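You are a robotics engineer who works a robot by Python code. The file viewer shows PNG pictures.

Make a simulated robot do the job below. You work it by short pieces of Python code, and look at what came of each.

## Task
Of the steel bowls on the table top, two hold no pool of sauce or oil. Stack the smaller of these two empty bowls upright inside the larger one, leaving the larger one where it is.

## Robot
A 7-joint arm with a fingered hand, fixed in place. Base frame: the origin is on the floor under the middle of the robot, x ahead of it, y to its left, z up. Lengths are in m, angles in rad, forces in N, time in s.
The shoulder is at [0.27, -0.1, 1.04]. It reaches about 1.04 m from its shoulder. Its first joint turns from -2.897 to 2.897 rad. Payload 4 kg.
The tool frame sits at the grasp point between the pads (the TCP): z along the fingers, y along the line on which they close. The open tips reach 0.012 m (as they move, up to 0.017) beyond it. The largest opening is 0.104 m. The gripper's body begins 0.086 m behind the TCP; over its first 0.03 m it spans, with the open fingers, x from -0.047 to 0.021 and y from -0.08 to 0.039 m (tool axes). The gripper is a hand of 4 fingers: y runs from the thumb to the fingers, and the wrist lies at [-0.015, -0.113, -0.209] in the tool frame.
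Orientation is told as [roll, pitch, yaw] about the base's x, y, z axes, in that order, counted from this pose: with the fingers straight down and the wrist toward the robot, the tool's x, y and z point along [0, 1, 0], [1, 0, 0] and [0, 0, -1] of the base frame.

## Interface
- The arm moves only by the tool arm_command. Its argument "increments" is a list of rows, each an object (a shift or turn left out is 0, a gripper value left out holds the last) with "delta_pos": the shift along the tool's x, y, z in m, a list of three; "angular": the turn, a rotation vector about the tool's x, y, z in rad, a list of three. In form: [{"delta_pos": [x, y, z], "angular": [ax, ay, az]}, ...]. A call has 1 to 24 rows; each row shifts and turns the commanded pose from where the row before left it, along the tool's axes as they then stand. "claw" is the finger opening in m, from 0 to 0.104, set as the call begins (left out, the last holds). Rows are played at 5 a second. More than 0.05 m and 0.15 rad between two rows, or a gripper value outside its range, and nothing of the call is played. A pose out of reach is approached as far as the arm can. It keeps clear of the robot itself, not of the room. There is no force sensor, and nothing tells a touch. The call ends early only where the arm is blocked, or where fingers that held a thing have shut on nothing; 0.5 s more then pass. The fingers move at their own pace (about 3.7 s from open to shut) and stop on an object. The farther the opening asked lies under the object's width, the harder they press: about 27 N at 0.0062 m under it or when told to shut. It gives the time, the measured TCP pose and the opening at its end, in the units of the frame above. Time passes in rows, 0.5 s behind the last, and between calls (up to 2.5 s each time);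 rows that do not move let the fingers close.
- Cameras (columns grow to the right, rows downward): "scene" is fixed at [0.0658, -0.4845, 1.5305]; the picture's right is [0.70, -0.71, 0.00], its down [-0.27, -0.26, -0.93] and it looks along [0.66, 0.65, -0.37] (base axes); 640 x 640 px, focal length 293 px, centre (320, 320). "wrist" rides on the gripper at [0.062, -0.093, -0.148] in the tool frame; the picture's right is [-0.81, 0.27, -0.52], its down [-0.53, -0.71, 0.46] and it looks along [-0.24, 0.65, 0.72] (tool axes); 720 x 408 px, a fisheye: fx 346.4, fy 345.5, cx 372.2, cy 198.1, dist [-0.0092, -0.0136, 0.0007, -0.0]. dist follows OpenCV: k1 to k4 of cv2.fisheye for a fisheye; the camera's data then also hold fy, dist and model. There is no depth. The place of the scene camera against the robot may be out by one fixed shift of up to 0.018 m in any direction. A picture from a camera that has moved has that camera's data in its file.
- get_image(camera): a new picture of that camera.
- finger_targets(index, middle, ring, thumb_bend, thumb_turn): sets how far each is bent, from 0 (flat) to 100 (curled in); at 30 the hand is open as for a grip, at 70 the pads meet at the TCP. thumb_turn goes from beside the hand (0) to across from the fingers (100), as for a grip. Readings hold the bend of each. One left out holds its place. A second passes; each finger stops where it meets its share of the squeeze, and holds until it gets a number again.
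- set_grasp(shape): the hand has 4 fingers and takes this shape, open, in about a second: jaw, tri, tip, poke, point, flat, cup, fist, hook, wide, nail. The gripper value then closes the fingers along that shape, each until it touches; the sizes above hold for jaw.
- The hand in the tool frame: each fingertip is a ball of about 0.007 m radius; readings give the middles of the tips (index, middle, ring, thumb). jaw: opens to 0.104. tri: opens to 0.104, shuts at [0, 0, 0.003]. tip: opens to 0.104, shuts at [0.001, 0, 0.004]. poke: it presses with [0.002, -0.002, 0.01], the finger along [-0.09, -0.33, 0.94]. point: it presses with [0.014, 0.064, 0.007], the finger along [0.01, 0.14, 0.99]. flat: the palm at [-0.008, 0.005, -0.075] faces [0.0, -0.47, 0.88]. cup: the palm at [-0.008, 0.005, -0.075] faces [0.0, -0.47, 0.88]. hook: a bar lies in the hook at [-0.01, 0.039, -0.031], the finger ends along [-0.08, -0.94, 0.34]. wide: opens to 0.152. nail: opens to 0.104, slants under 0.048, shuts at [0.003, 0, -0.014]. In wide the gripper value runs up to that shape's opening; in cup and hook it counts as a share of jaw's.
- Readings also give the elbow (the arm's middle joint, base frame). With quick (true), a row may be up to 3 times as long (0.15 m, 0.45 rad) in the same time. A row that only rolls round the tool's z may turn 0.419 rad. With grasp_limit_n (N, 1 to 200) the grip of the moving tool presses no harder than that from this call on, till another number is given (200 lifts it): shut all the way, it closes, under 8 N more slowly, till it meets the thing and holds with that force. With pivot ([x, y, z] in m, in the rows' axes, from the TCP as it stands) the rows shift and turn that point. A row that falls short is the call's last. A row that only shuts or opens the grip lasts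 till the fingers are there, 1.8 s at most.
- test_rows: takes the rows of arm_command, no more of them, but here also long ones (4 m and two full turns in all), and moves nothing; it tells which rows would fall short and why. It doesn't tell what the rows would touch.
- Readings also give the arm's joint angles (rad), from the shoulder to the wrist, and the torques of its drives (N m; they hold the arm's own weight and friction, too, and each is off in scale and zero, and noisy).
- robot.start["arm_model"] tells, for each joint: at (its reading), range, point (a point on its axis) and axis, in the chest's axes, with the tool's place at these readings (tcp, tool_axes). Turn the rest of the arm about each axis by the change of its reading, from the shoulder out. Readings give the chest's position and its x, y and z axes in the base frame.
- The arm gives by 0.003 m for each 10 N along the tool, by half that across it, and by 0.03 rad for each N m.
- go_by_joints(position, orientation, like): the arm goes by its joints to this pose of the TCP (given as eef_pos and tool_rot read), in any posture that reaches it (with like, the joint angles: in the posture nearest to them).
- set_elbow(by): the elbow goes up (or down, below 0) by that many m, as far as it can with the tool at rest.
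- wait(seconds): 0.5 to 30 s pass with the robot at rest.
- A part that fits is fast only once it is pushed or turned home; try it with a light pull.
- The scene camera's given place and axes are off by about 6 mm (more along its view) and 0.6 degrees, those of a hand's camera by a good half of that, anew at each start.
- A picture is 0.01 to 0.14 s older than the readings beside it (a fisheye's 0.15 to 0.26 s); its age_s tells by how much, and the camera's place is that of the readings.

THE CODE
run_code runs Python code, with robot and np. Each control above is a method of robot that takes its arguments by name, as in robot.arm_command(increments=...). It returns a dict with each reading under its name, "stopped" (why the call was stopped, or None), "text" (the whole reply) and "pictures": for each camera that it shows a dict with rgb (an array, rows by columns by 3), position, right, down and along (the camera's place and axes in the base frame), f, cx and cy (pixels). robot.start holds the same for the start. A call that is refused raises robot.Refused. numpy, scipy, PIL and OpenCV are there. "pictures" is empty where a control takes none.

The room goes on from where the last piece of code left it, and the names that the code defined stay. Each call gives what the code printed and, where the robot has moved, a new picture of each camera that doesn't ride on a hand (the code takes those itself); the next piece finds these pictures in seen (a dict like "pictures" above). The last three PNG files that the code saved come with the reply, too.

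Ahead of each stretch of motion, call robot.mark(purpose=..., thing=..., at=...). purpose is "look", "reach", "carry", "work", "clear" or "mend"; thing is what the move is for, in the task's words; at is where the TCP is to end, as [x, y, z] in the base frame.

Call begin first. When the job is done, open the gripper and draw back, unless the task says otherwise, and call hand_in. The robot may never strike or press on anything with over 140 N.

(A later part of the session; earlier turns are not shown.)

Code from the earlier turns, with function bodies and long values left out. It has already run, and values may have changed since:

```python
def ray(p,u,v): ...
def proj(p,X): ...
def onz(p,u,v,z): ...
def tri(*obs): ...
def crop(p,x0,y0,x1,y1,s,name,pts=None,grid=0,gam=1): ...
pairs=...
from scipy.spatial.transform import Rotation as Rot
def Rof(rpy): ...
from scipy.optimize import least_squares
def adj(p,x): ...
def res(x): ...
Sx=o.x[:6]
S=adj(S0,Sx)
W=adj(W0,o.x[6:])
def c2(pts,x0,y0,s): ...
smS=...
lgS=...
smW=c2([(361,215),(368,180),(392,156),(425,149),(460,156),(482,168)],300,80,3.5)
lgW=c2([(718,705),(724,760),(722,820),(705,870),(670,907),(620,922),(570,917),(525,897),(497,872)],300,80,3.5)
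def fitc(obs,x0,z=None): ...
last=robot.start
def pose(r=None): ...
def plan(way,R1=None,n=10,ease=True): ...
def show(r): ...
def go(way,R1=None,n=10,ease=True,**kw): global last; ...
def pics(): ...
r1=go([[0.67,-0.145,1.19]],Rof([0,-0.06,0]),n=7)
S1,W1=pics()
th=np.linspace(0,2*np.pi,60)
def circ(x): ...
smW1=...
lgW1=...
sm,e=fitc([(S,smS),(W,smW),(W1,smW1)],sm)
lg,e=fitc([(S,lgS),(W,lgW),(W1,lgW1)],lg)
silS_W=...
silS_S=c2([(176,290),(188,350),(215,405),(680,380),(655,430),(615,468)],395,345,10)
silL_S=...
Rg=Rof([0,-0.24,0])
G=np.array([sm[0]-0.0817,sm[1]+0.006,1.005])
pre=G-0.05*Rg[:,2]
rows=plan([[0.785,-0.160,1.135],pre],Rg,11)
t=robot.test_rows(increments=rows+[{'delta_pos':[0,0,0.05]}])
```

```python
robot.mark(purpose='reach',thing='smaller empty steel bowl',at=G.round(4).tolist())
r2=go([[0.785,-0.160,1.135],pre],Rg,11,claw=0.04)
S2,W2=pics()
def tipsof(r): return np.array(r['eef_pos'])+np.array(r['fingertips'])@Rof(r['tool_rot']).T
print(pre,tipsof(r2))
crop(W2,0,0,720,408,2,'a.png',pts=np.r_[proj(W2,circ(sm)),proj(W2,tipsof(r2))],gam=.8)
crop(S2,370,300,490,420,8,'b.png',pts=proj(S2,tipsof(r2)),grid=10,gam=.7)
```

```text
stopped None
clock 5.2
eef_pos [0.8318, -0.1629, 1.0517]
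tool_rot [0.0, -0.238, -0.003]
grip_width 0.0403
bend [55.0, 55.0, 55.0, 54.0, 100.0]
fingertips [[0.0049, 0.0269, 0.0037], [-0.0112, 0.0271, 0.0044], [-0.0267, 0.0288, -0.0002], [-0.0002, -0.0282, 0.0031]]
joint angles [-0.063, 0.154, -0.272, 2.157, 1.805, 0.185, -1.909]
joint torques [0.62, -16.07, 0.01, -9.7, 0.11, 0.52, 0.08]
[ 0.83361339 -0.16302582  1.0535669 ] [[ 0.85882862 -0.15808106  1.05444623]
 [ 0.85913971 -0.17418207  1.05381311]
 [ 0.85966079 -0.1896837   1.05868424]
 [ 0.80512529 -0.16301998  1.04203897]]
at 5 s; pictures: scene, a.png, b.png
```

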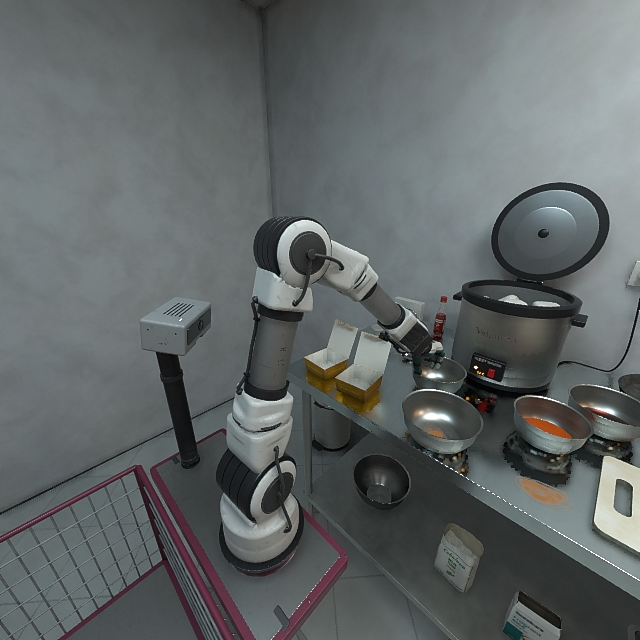

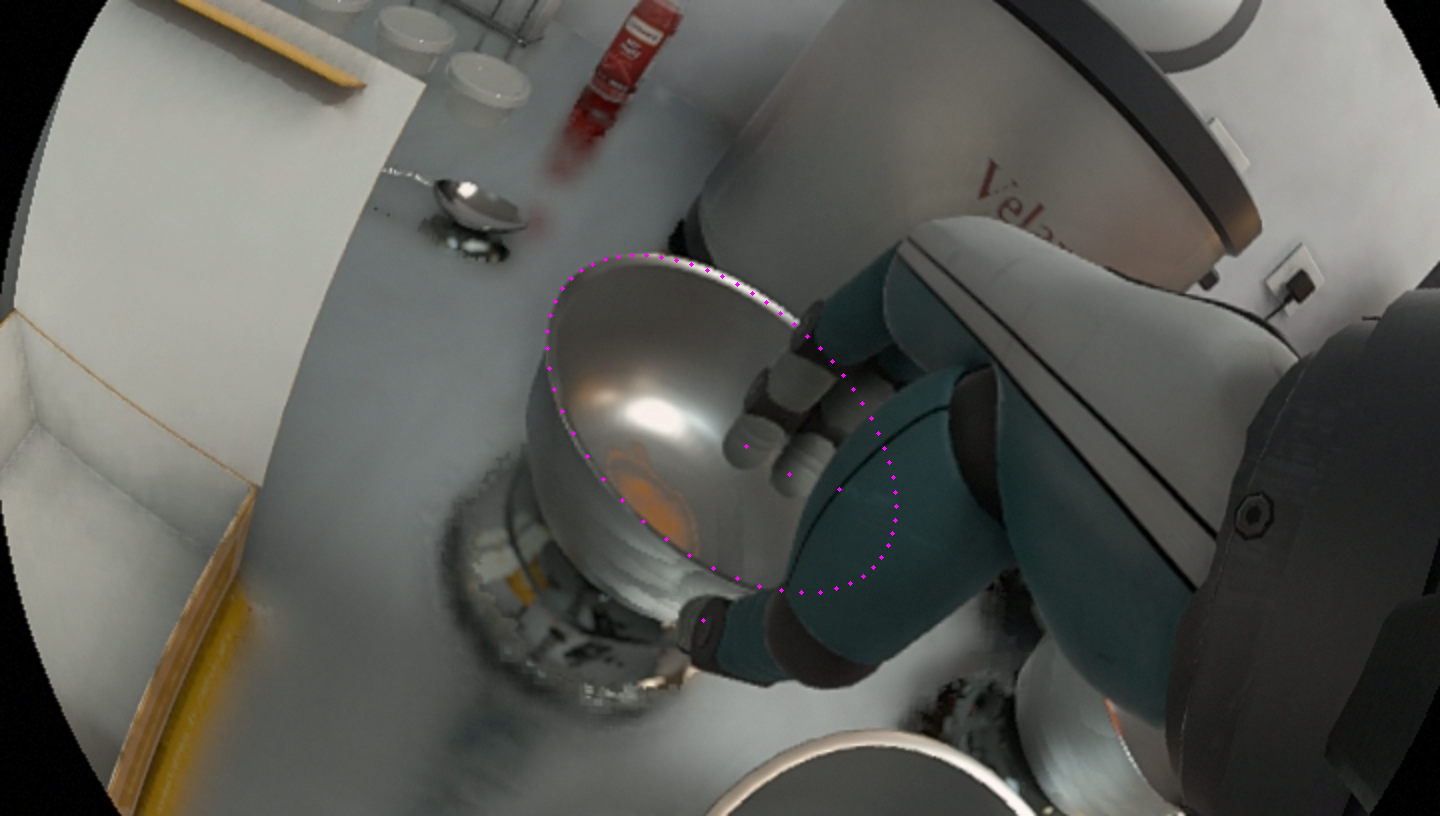

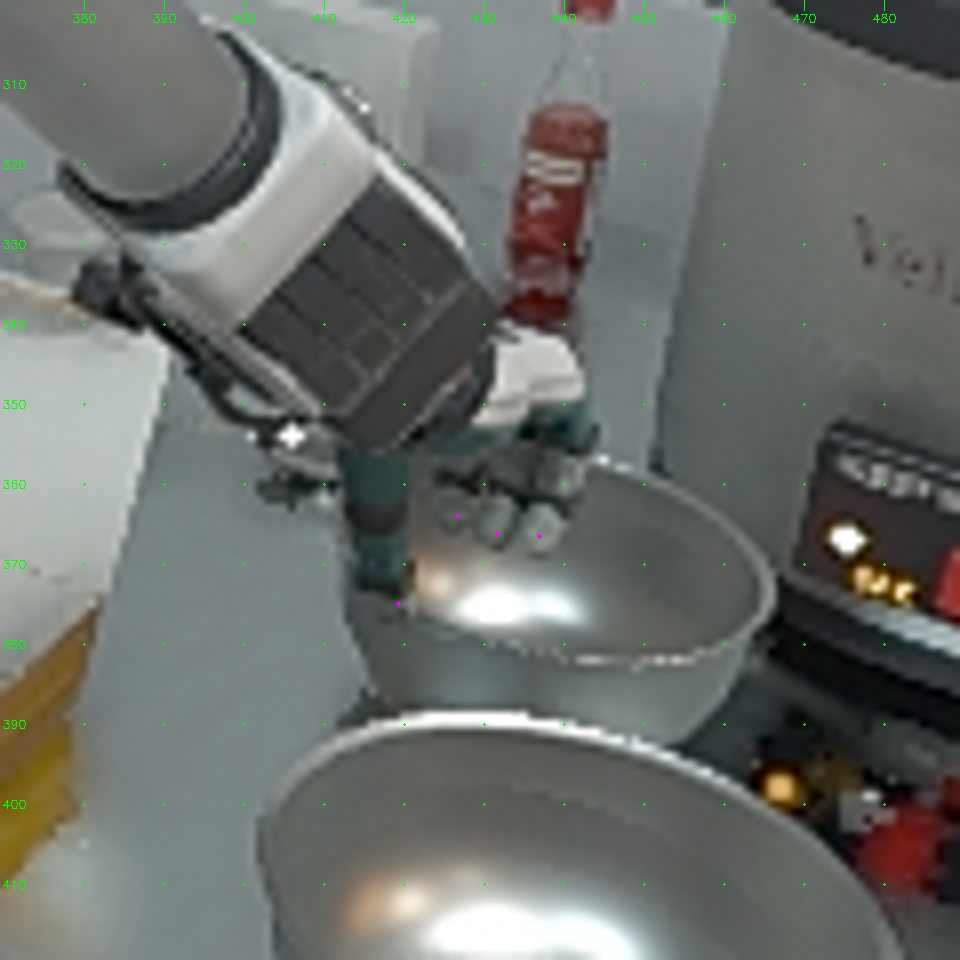

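```python
robot.mark(purpose='reach',thing='smaller empty steel bowl',at=G.round(4).tolist())
r3=go([G],Rg,5,claw=0.026)
if r3['stopped'] is None and np.linalg.norm(np.array(r3['eef_pos'])-G)<0.005:
    last=r4=robot.arm_command(increments=[{}]*3,claw=0.0);show(r4)
S3,W3=pics()
print(G,tipsof(last))
crop(W3,0,0,720,408,2,'a.png',pts=np.r_[proj(W3,circ(sm)),proj(W3,tipsof(last))],gam=.8)
crop(S3,370,320,490,440,8,'b.png',pts=np.r_[proj(S3,circ(sm)),proj(S3,tipsof(last))],grid=10,gam=.7)
```

```text
stopped None
clock 6.5
eef_pos [0.8465, -0.1617, 1.0054]
tool_rot [-0.002, -0.238, -0.002]
grip_width 0.0252
bend [60.0, 60.0, 60.0, 61.0, 100.0]
fingertips [[0.0057, 0.0202, 0.004], [-0.0111, 0.0194, 0.0043], [-0.0265, 0.0209, -0.0011], [0.0004, -0.0203, 0.003]]
joint angles [-0.176, 0.269, -0.405, 2.173, 2.196, 0.286, -2.272]
joint torques [2.0, -16.97, -0.73, -9.23, 0.1, 0.76, 0.15]
stopped None
clock 8.5
eef_pos [0.8467, -0.1617, 1.0051]
tool_rot [0.0, -0.238, -0.002]
grip_width 0.0
bend [70.0, 70.0, 70.0, 71.0, 100.0]
fingertips [[0.0071, 0.0043, 0.0035], [-0.011, 0.0062, 0.0027], [-0.0272, 0.009, -0.0003], [0.0, -0.0053, 0.0029]]
joint angles [-0.175, 0.271, -0.405, 2.173, 2.196, 0.286, -2.272]
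joint torques [1.52, -18.09, -0.95, -8.85, 0.21, 0.66, 0.11]
[ 0.84549852 -0.16302582  1.005     ] [[ 0.85171814 -0.15461002  1.00271243]
 [ 0.85333977 -0.1727133   1.00393782]
 [ 0.85532116 -0.1889173   1.00751338]
 [ 0.84223311 -0.16169107  1.00103222]]
at 9 s; pictures: scene, a.png, b.png
```

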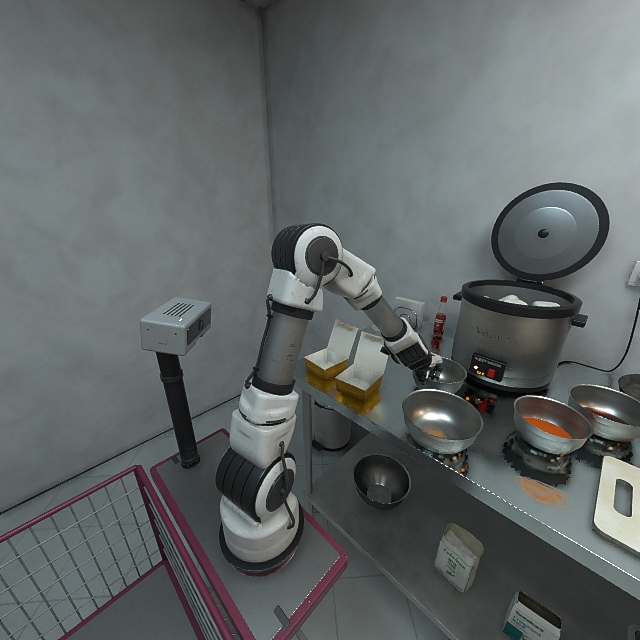

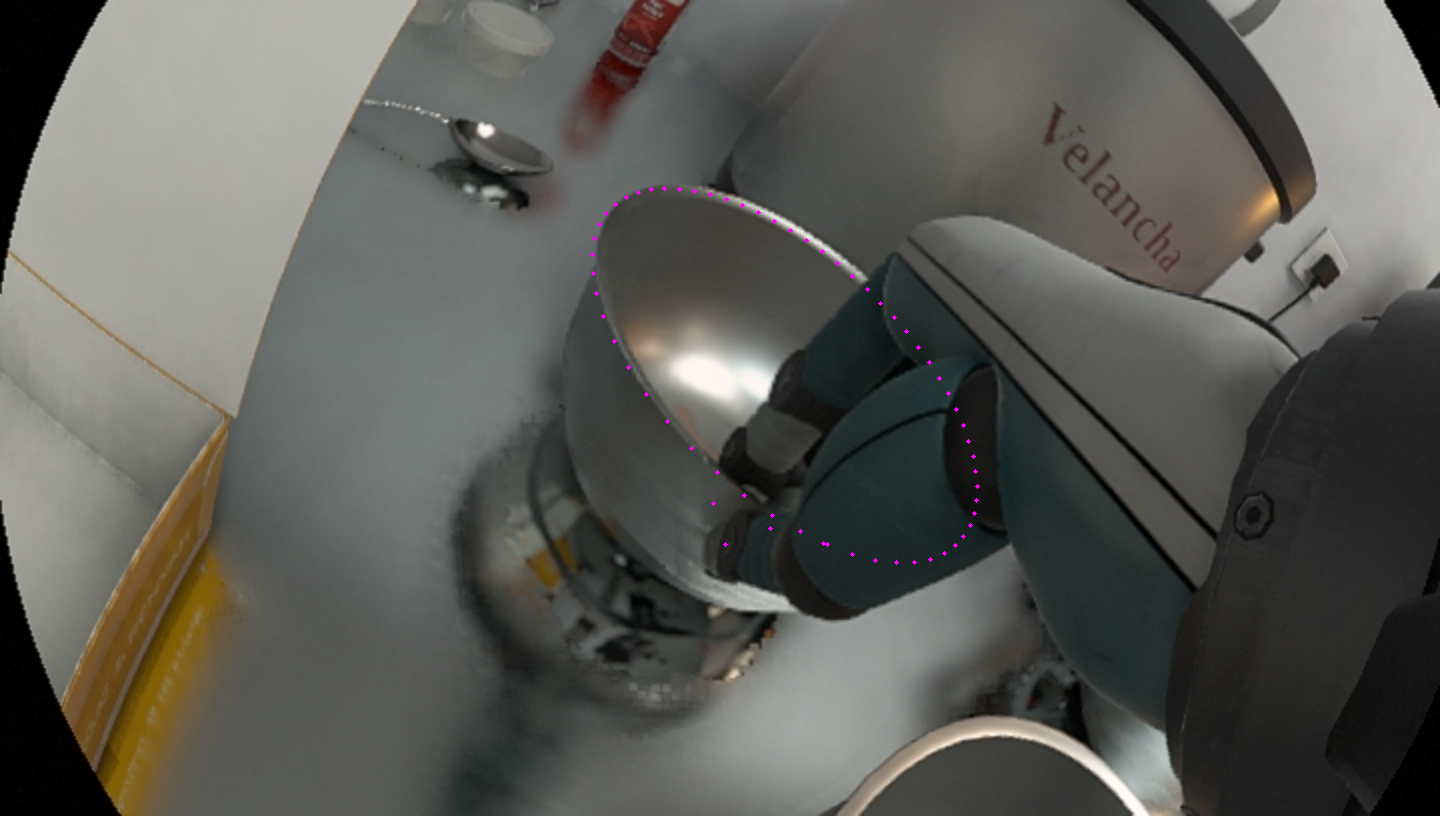

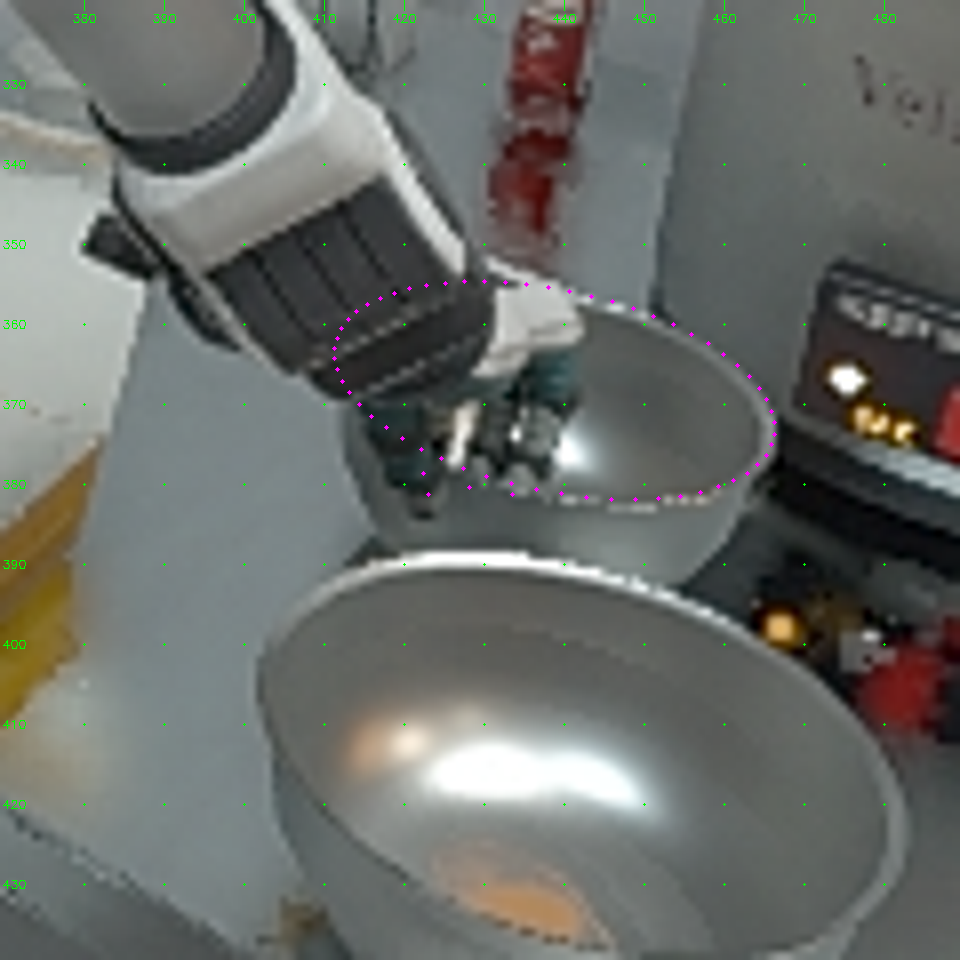

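```python
robot.mark(purpose='carry',thing='smaller empty steel bowl',at=[0.642,-0.263,1.025])
p,_=pose()
r5=go([p+[-0.008,-0.003,0.06]],Rg,6)
S4,W4=pics()
print(tipsof(last))
sm4=sm.copy();sm4[:3]+=np.array(r5['eef_pos'])-p
crop(W4,0,0,720,408,2,'a.png',pts=np.r_[proj(W4,circ(sm4)),proj(W4,tipsof(last))],gam=.8)
crop(S4,370,300,490,420,8,'b.png',pts=np.r_[proj(S4,circ(sm4)),proj(S4,tipsof(last))],grid=10,gam=.7)
```

```text
stopped None
clock 10.1
eef_pos [0.8382, -0.1664, 1.0653]
tool_rot [0.0, -0.244, -0.002]
grip_width 0.0
bend [69.0, 70.0, 70.0, 72.0, 100.0]
fingertips [[0.0066, 0.0065, 0.0042], [-0.011, 0.0062, 0.0027], [-0.0281, 0.0084, -0.0005], [0.0012, -0.0052, 0.0034]]
joint angles [-0.044, 0.145, -0.258, 2.129, 1.648, 0.185, -1.754]
joint torques [1.6, -16.48, -0.22, -10.47, 0.17, 0.41, 0.07]
[[ 0.84553531 -0.15981466  1.06279472]
 [ 0.84484662 -0.17741332  1.06417781]
 [ 0.84617418 -0.194516    1.06781451]
 [ 0.83397783 -0.16519155  1.06074446]]
at 10 s; pictures: scene, a.png, b.png
```

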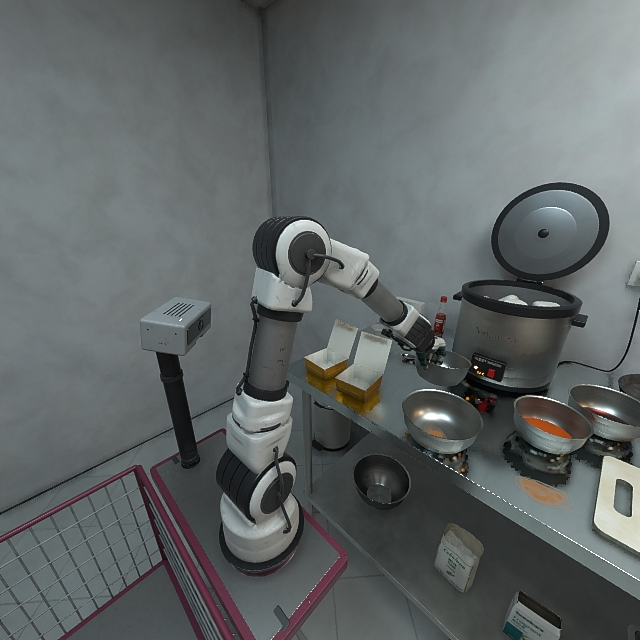

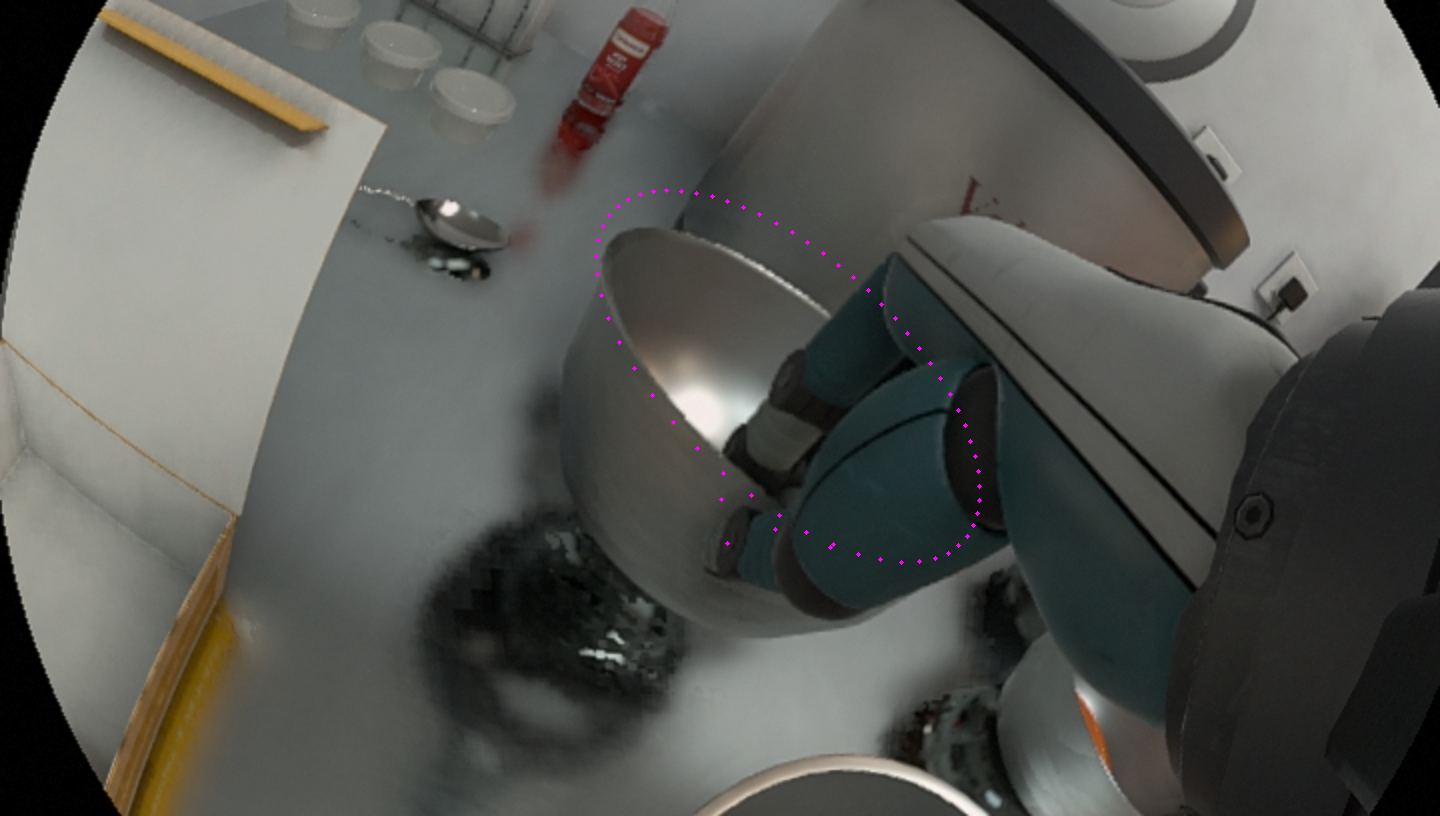

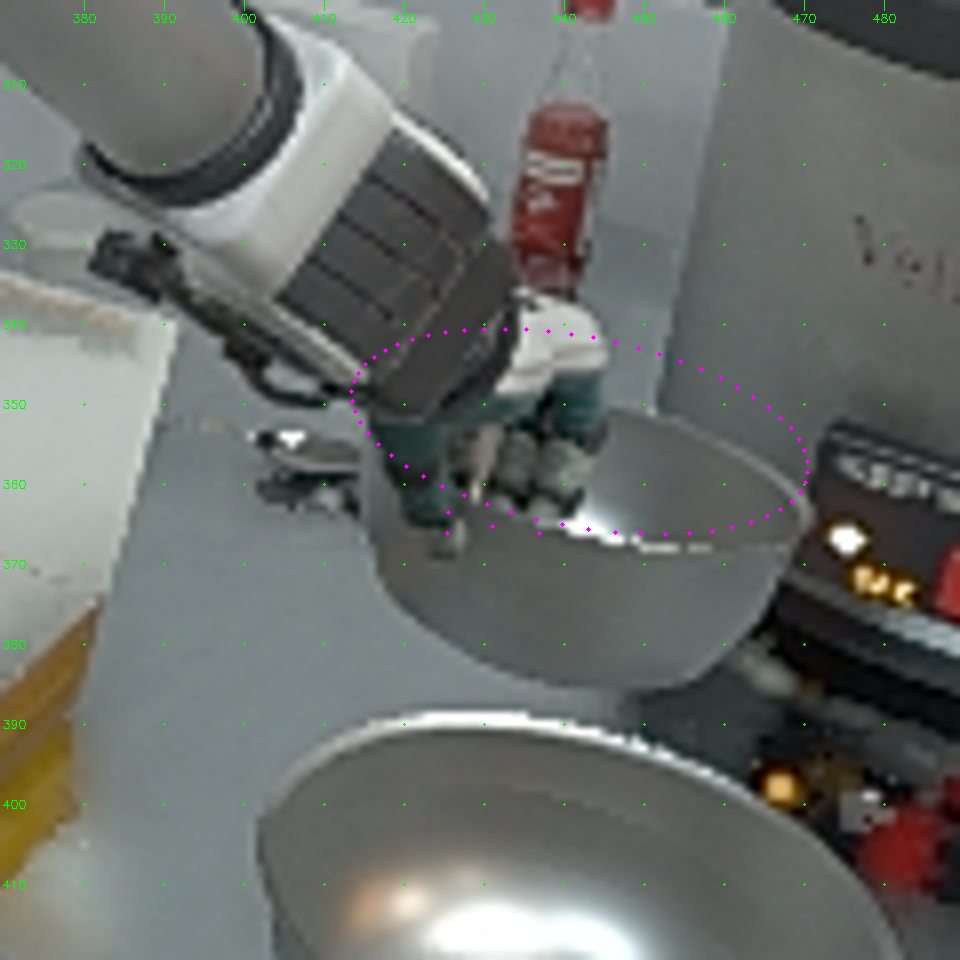

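```python
def circ3(x,r,th=th):
    R=Rot.from_rotvec([x[3],x[4],0]).as_matrix()
    return x[:3]+np.c_[r*np.cos(th),r*np.sin(th),0*th]@R.T
def fit3(obs,x0,r):
    T=np.linspace(0,2*np.pi,1500)
    def f(x):
        out=[]
        for p,pts in obs:
            C=proj(p,circ3(x,r,T))
            for u,v in pts:
                i=np.argmin(((C-[u,v])**2).sum(1));t=C[(i+1)%1499]-C[i-1 if i else 1498];t/=np.linalg.norm(t)
                out.append(t[0]*(v-C[i,1])-t[1]*(u-C[i,0]))
        return np.array(out)
    o=least_squares(f,x0,loss='soft_l1',x_scale=[.01,.01,.01,.1,.1]);return o.x,np.sqrt(np.mean(o.fun**2))
w4=c2([(605,262),(615,240),(640,229),(680,232),(720,247),(765,269),(800,292),(826,314),(607,295),(622,332),(650,378),(685,421),(718,455),(760,490)],0,0,2)
s4=c2([(620,409),(680,419),(730,442),(780,477),(808,512),(795,540),(750,549),(700,549),(660,548),(610,540),(570,531),(500,511)],370,300,8)
b4,e=fit3([(W4,w4),(S4,s4)],np.r_[sm4[:3]-[0,0,.015],0,.2],sm[3]);print(b4,e,np.degrees(b4[3:]))
p,R=pose();print('in tool',R.T@(b4[:3]-p),b4[:3]-p)
crop(W4,250,80,520,340,4,'a.png',pts=proj(W4,circ3(b4,sm[3])),gam=.8)
crop(S4,370,300,490,420,8,'b.png',pts=proj(S4,circ3(b4,sm[3])),grid=10,gam=.7)
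```

```text
[ 0.91974091 -0.17939466  1.06675962  0.01878854  0.1439855 ] 0.5521618886924423 [1.07650405 8.24976158]
in tool [-0.01283156  0.07950331  0.018289  ] [ 0.08154091 -0.01299466  0.00145962]
at 10 s; pictures: a.png, b.png
```

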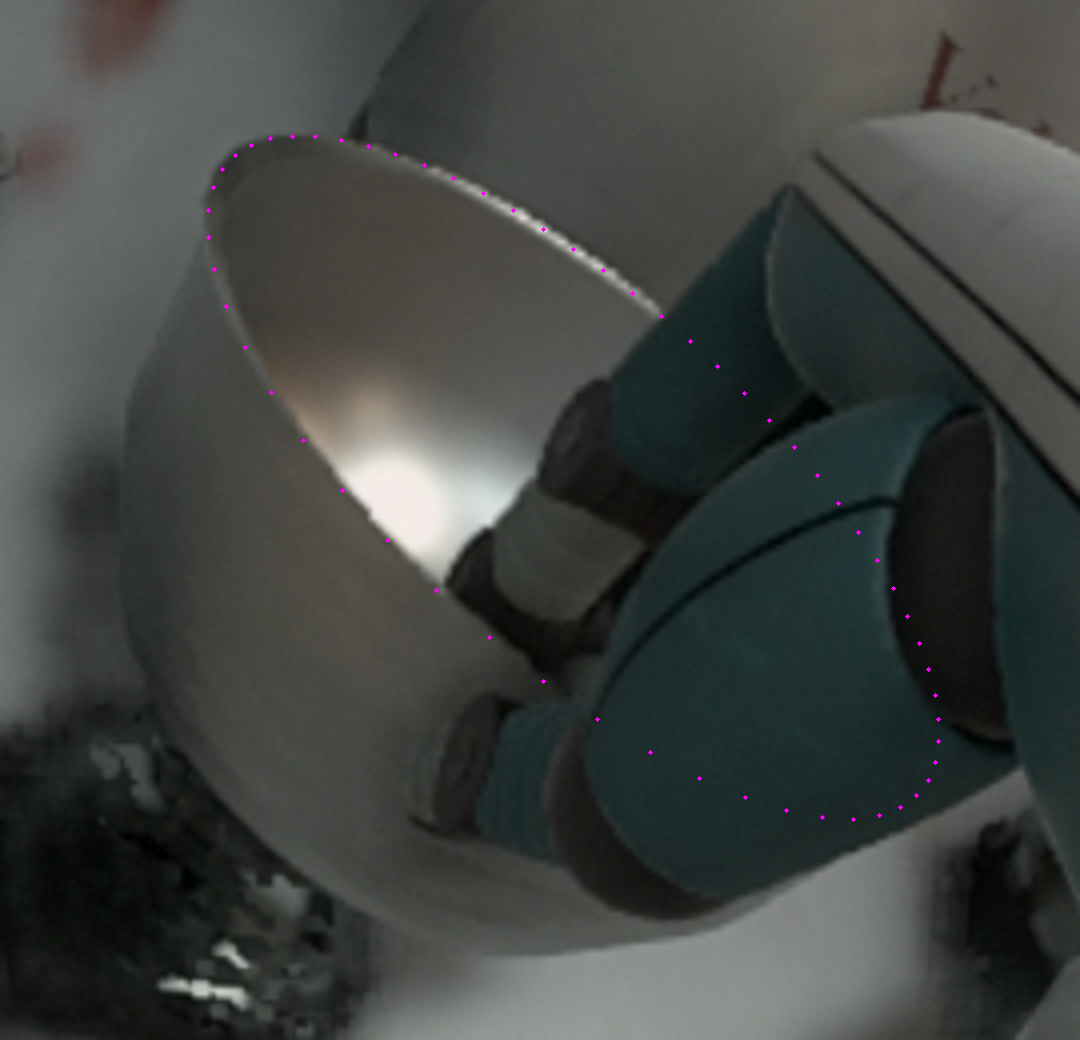

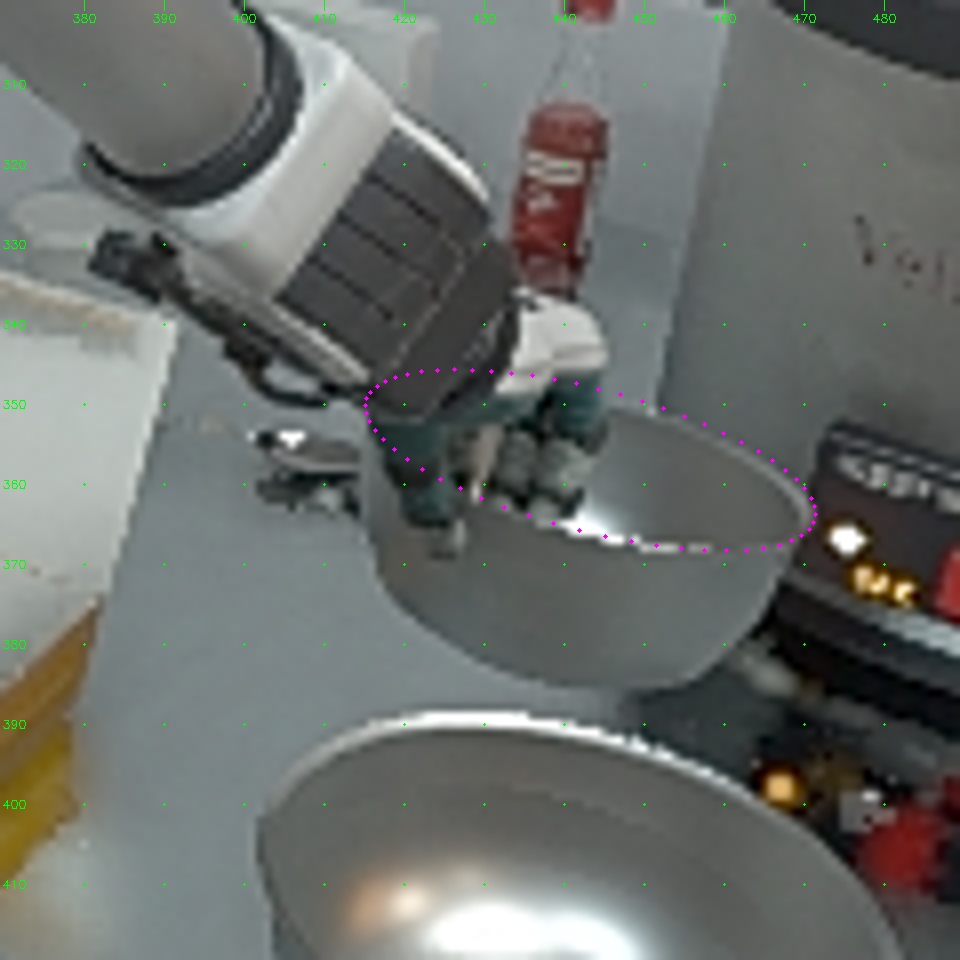

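```python
robot.mark(purpose='carry',thing='smaller empty steel bowl',at=[0.642,-0.257,1.027])
r6=go([[0.822,-0.174,1.122],[0.76,-0.203,1.145],[0.668,-0.246,1.135],[0.643,-0.257,1.10]],Rof([0,-0.23,0]),17)
S5,W5=pics()
p5,R5=pose();p4,R4=pose(r5)
def carry(b,ra,rb):
    pa,Ra=pose(ra);pb,Rb=pose(rb);D=Rb@Ra.T
    n=D@Rot.from_rotvec([b[3],b[4],0]).as_matrix()[:,2];ax=np.cross([0,0,1],n);ax=ax/np.linalg.norm(ax)*np.arccos(n[2])
    return np.r_[pb+D@(b[:3]-pa),ax[:2]]
b5=carry(b4,r5,r6);print(b5)
crop(W5,0,0,720,408,2,'a.png',pts=np.r_[proj(W5,circ3(b5,sm[3])),proj(W5,circ(lg))],gam=.8)
crop(S5,380,340,500,460,8,'b.png',pts=np.r_[proj(S5,circ3(b5,sm[3])),proj(S5,circ(lg)),proj(S5,tipsof(last))],grid=10,gam=.7)
```

```text
stopped None
clock 14.0
eef_pos [0.6424, -0.2563, 1.1001]
tool_rot [-0.002, -0.233, 0.007]
grip_width 0.0
bend [69.0, 70.0, 70.0, 72.0, 100.0]
fingertips [[0.0066, 0.0065, 0.0042], [-0.011, 0.0062, 0.0027], [-0.0281, 0.0084, -0.0005], [0.0012, -0.0052, 0.0034]]
joint angles [-0.129, -0.309, -0.661, 2.412, 0.895, 0.33, -1.356]
joint torques [1.14, -3.18, 1.96, -10.49, 0.35, -0.25, 0.1]
[ 0.72406    -0.26859679  1.10068732  0.01556645  0.15512441]
at 14 s; pictures: scene, a.png, b.png
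```

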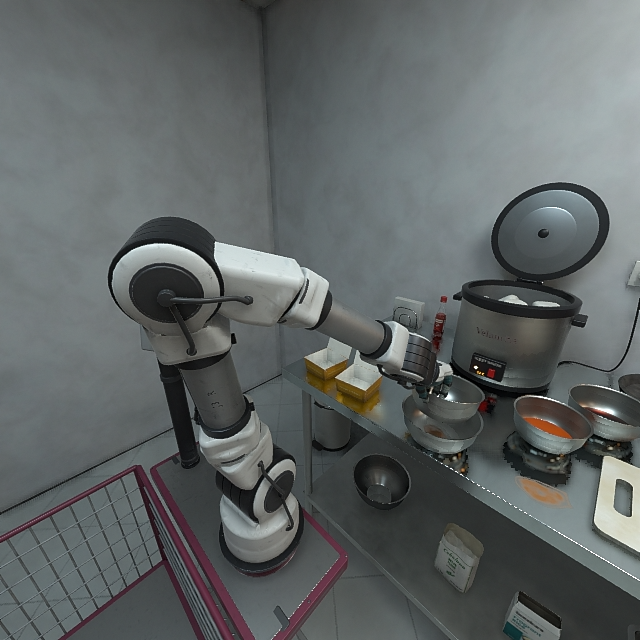

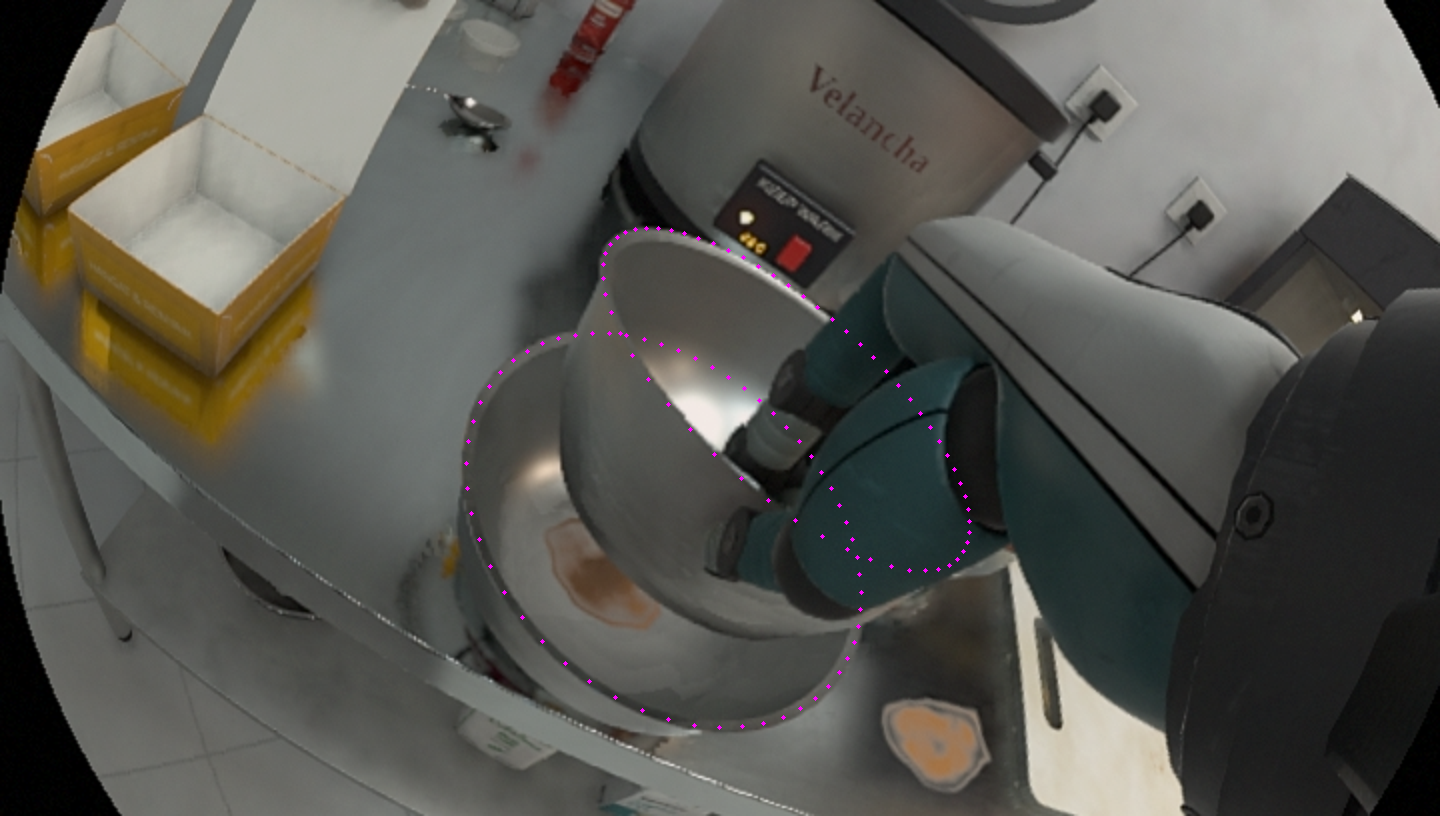

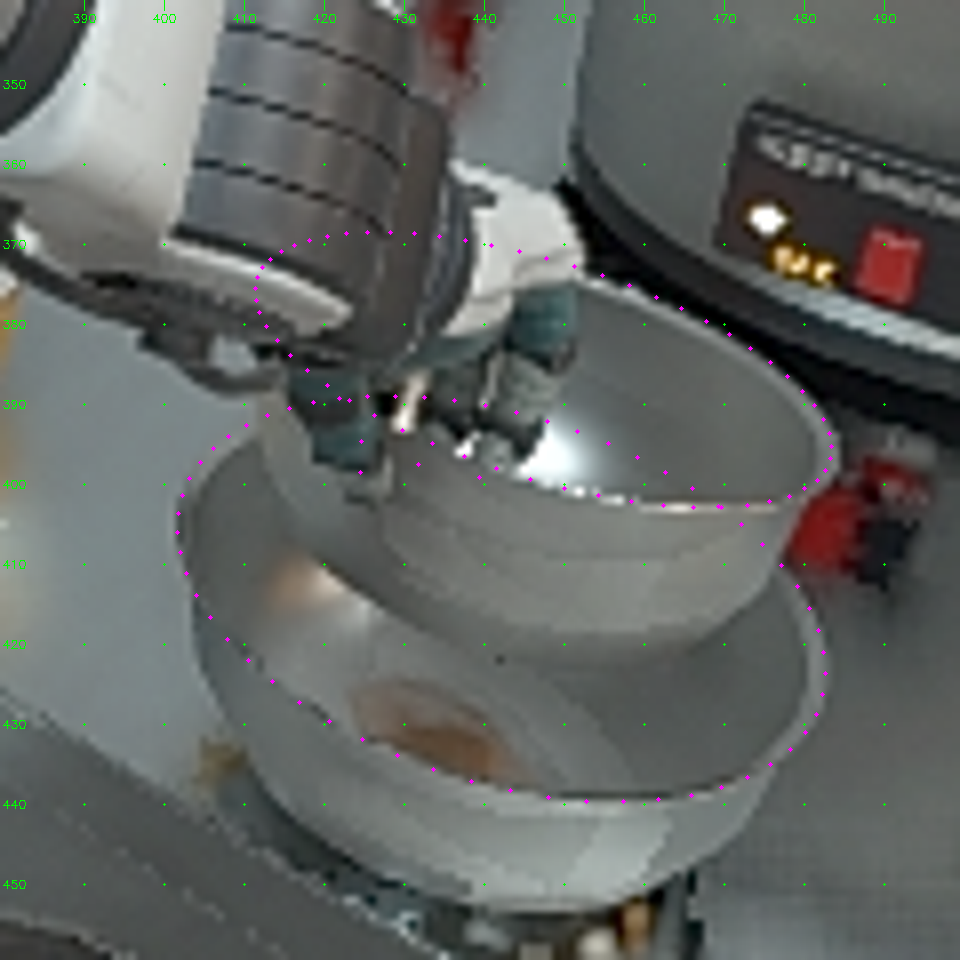

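```python
robot.mark(purpose='carry',thing='smaller empty steel bowl',at=[0.6415,-0.257,1.028])
r7=go([[0.6415,-0.257,1.028]],Rof([-0.005,-0.23,0.005]),10)
S6,W6=pics()
b6=carry(b4,r5,r7);print(b6)
crop(W6,220,60,540,380,3.5,'a.png',pts=np.r_[proj(W6,circ3(b6,sm[3])),proj(W6,circ(lg))],gam=.8)
crop(S6,380,350,500,470,8,'b.png',pts=np.r_[proj(S6,circ3(b6,sm[3])),proj(S6,circ(lg)),proj(S6,tipsof(last))],grid=10,gam=.7)
```

```text
stopped None
clock 16.7
eef_pos [0.6422, -0.2567, 1.0274]
tool_rot [-0.008, -0.228, 0.004]
grip_width 0.0
bend [69.0, 70.0, 70.0, 70.0, 100.0]
fingertips [[0.0058, 0.0058, 0.005], [-0.011, 0.0062, 0.0027], [-0.0281, 0.0084, -0.0005], [-0.0002, -0.0062, 0.0035]]
joint angles [-0.831, -0.501, -1.229, 2.532, 1.283, -0.058, -1.868]
joint torques [1.48, 6.13, 4.78, -8.84, -0.18, 0.34, 0.11]
[ 0.72380758 -0.26935113  1.02765499  0.0104385   0.16003108]
at 17 s; pictures: scene, a.png, b.png
```

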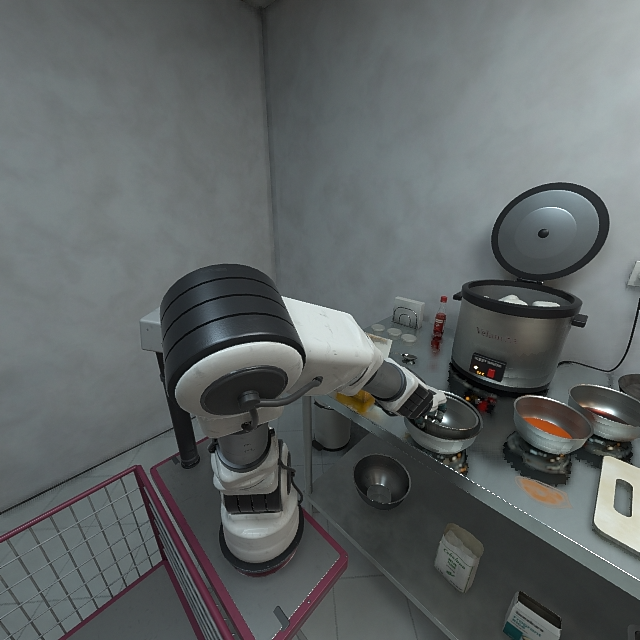

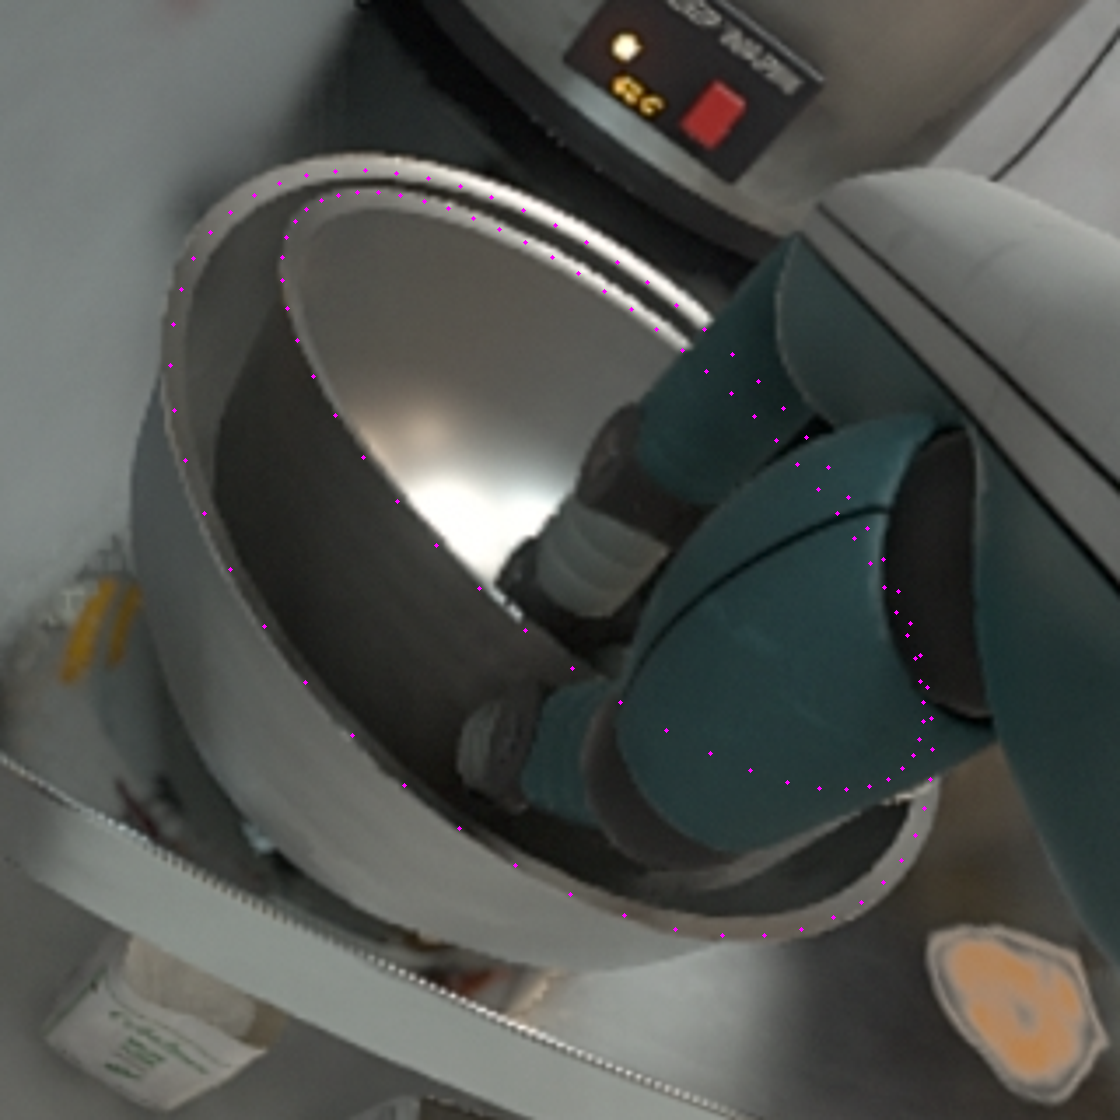

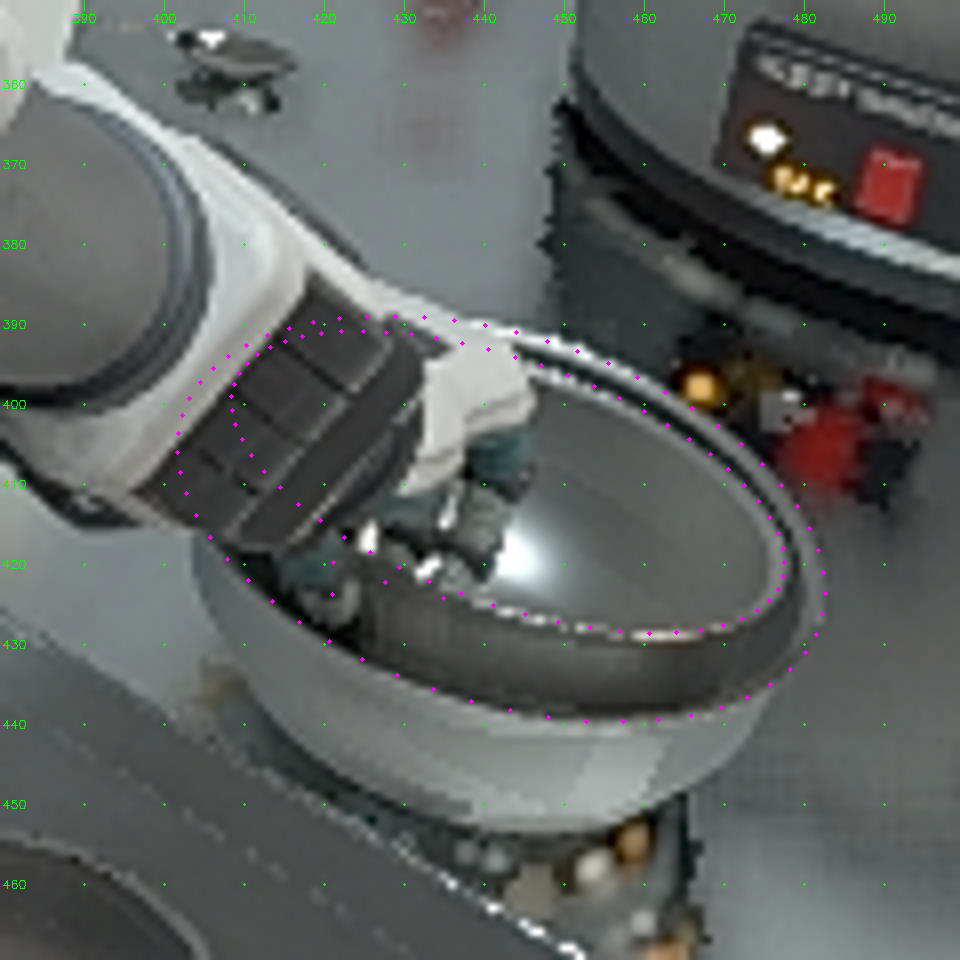

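```python
robot.mark(purpose='clear',thing='smaller empty steel bowl',at=[0.61,-0.24,1.17])
last=r8=robot.finger_targets(index=56,middle=56,ring=56,thumb_bend=68);show(r8)
S7,W7=pics()
crop(W7,220,60,540,380,3.5,'a.png',pts=np.r_[proj(W7,circ3(b6,sm[3])),proj(W7,circ(lg))],gam=.8)
crop(S7,380,350,500,470,8,'b.png',pts=np.r_[proj(S7,circ(lg)),proj(S7,tipsof(last))],grid=10,gam=.7)
```

```text
stopped None
clock 17.9
eef_pos [0.6417, -0.2568, 1.027]
tool_rot [-0.008, -0.228, 0.002]
grip_width 0.0117
bend [56.0, 57.0, 56.0, 73.0, 100.0]
fingertips [[0.0061, 0.0221, 0.0058], [-0.0101, 0.0255, 0.0028], [-0.0273, 0.0257, -0.001], [0.0042, -0.0035, 0.0033]]
joint angles [-0.833, -0.504, -1.23, 2.534, 1.281, -0.061, -1.866]
joint torques [0.81, 6.49, 4.71, -8.45, -0.2, 0.35, 0.11]
at 18 s; pictures: scene, a.png, b.png
```

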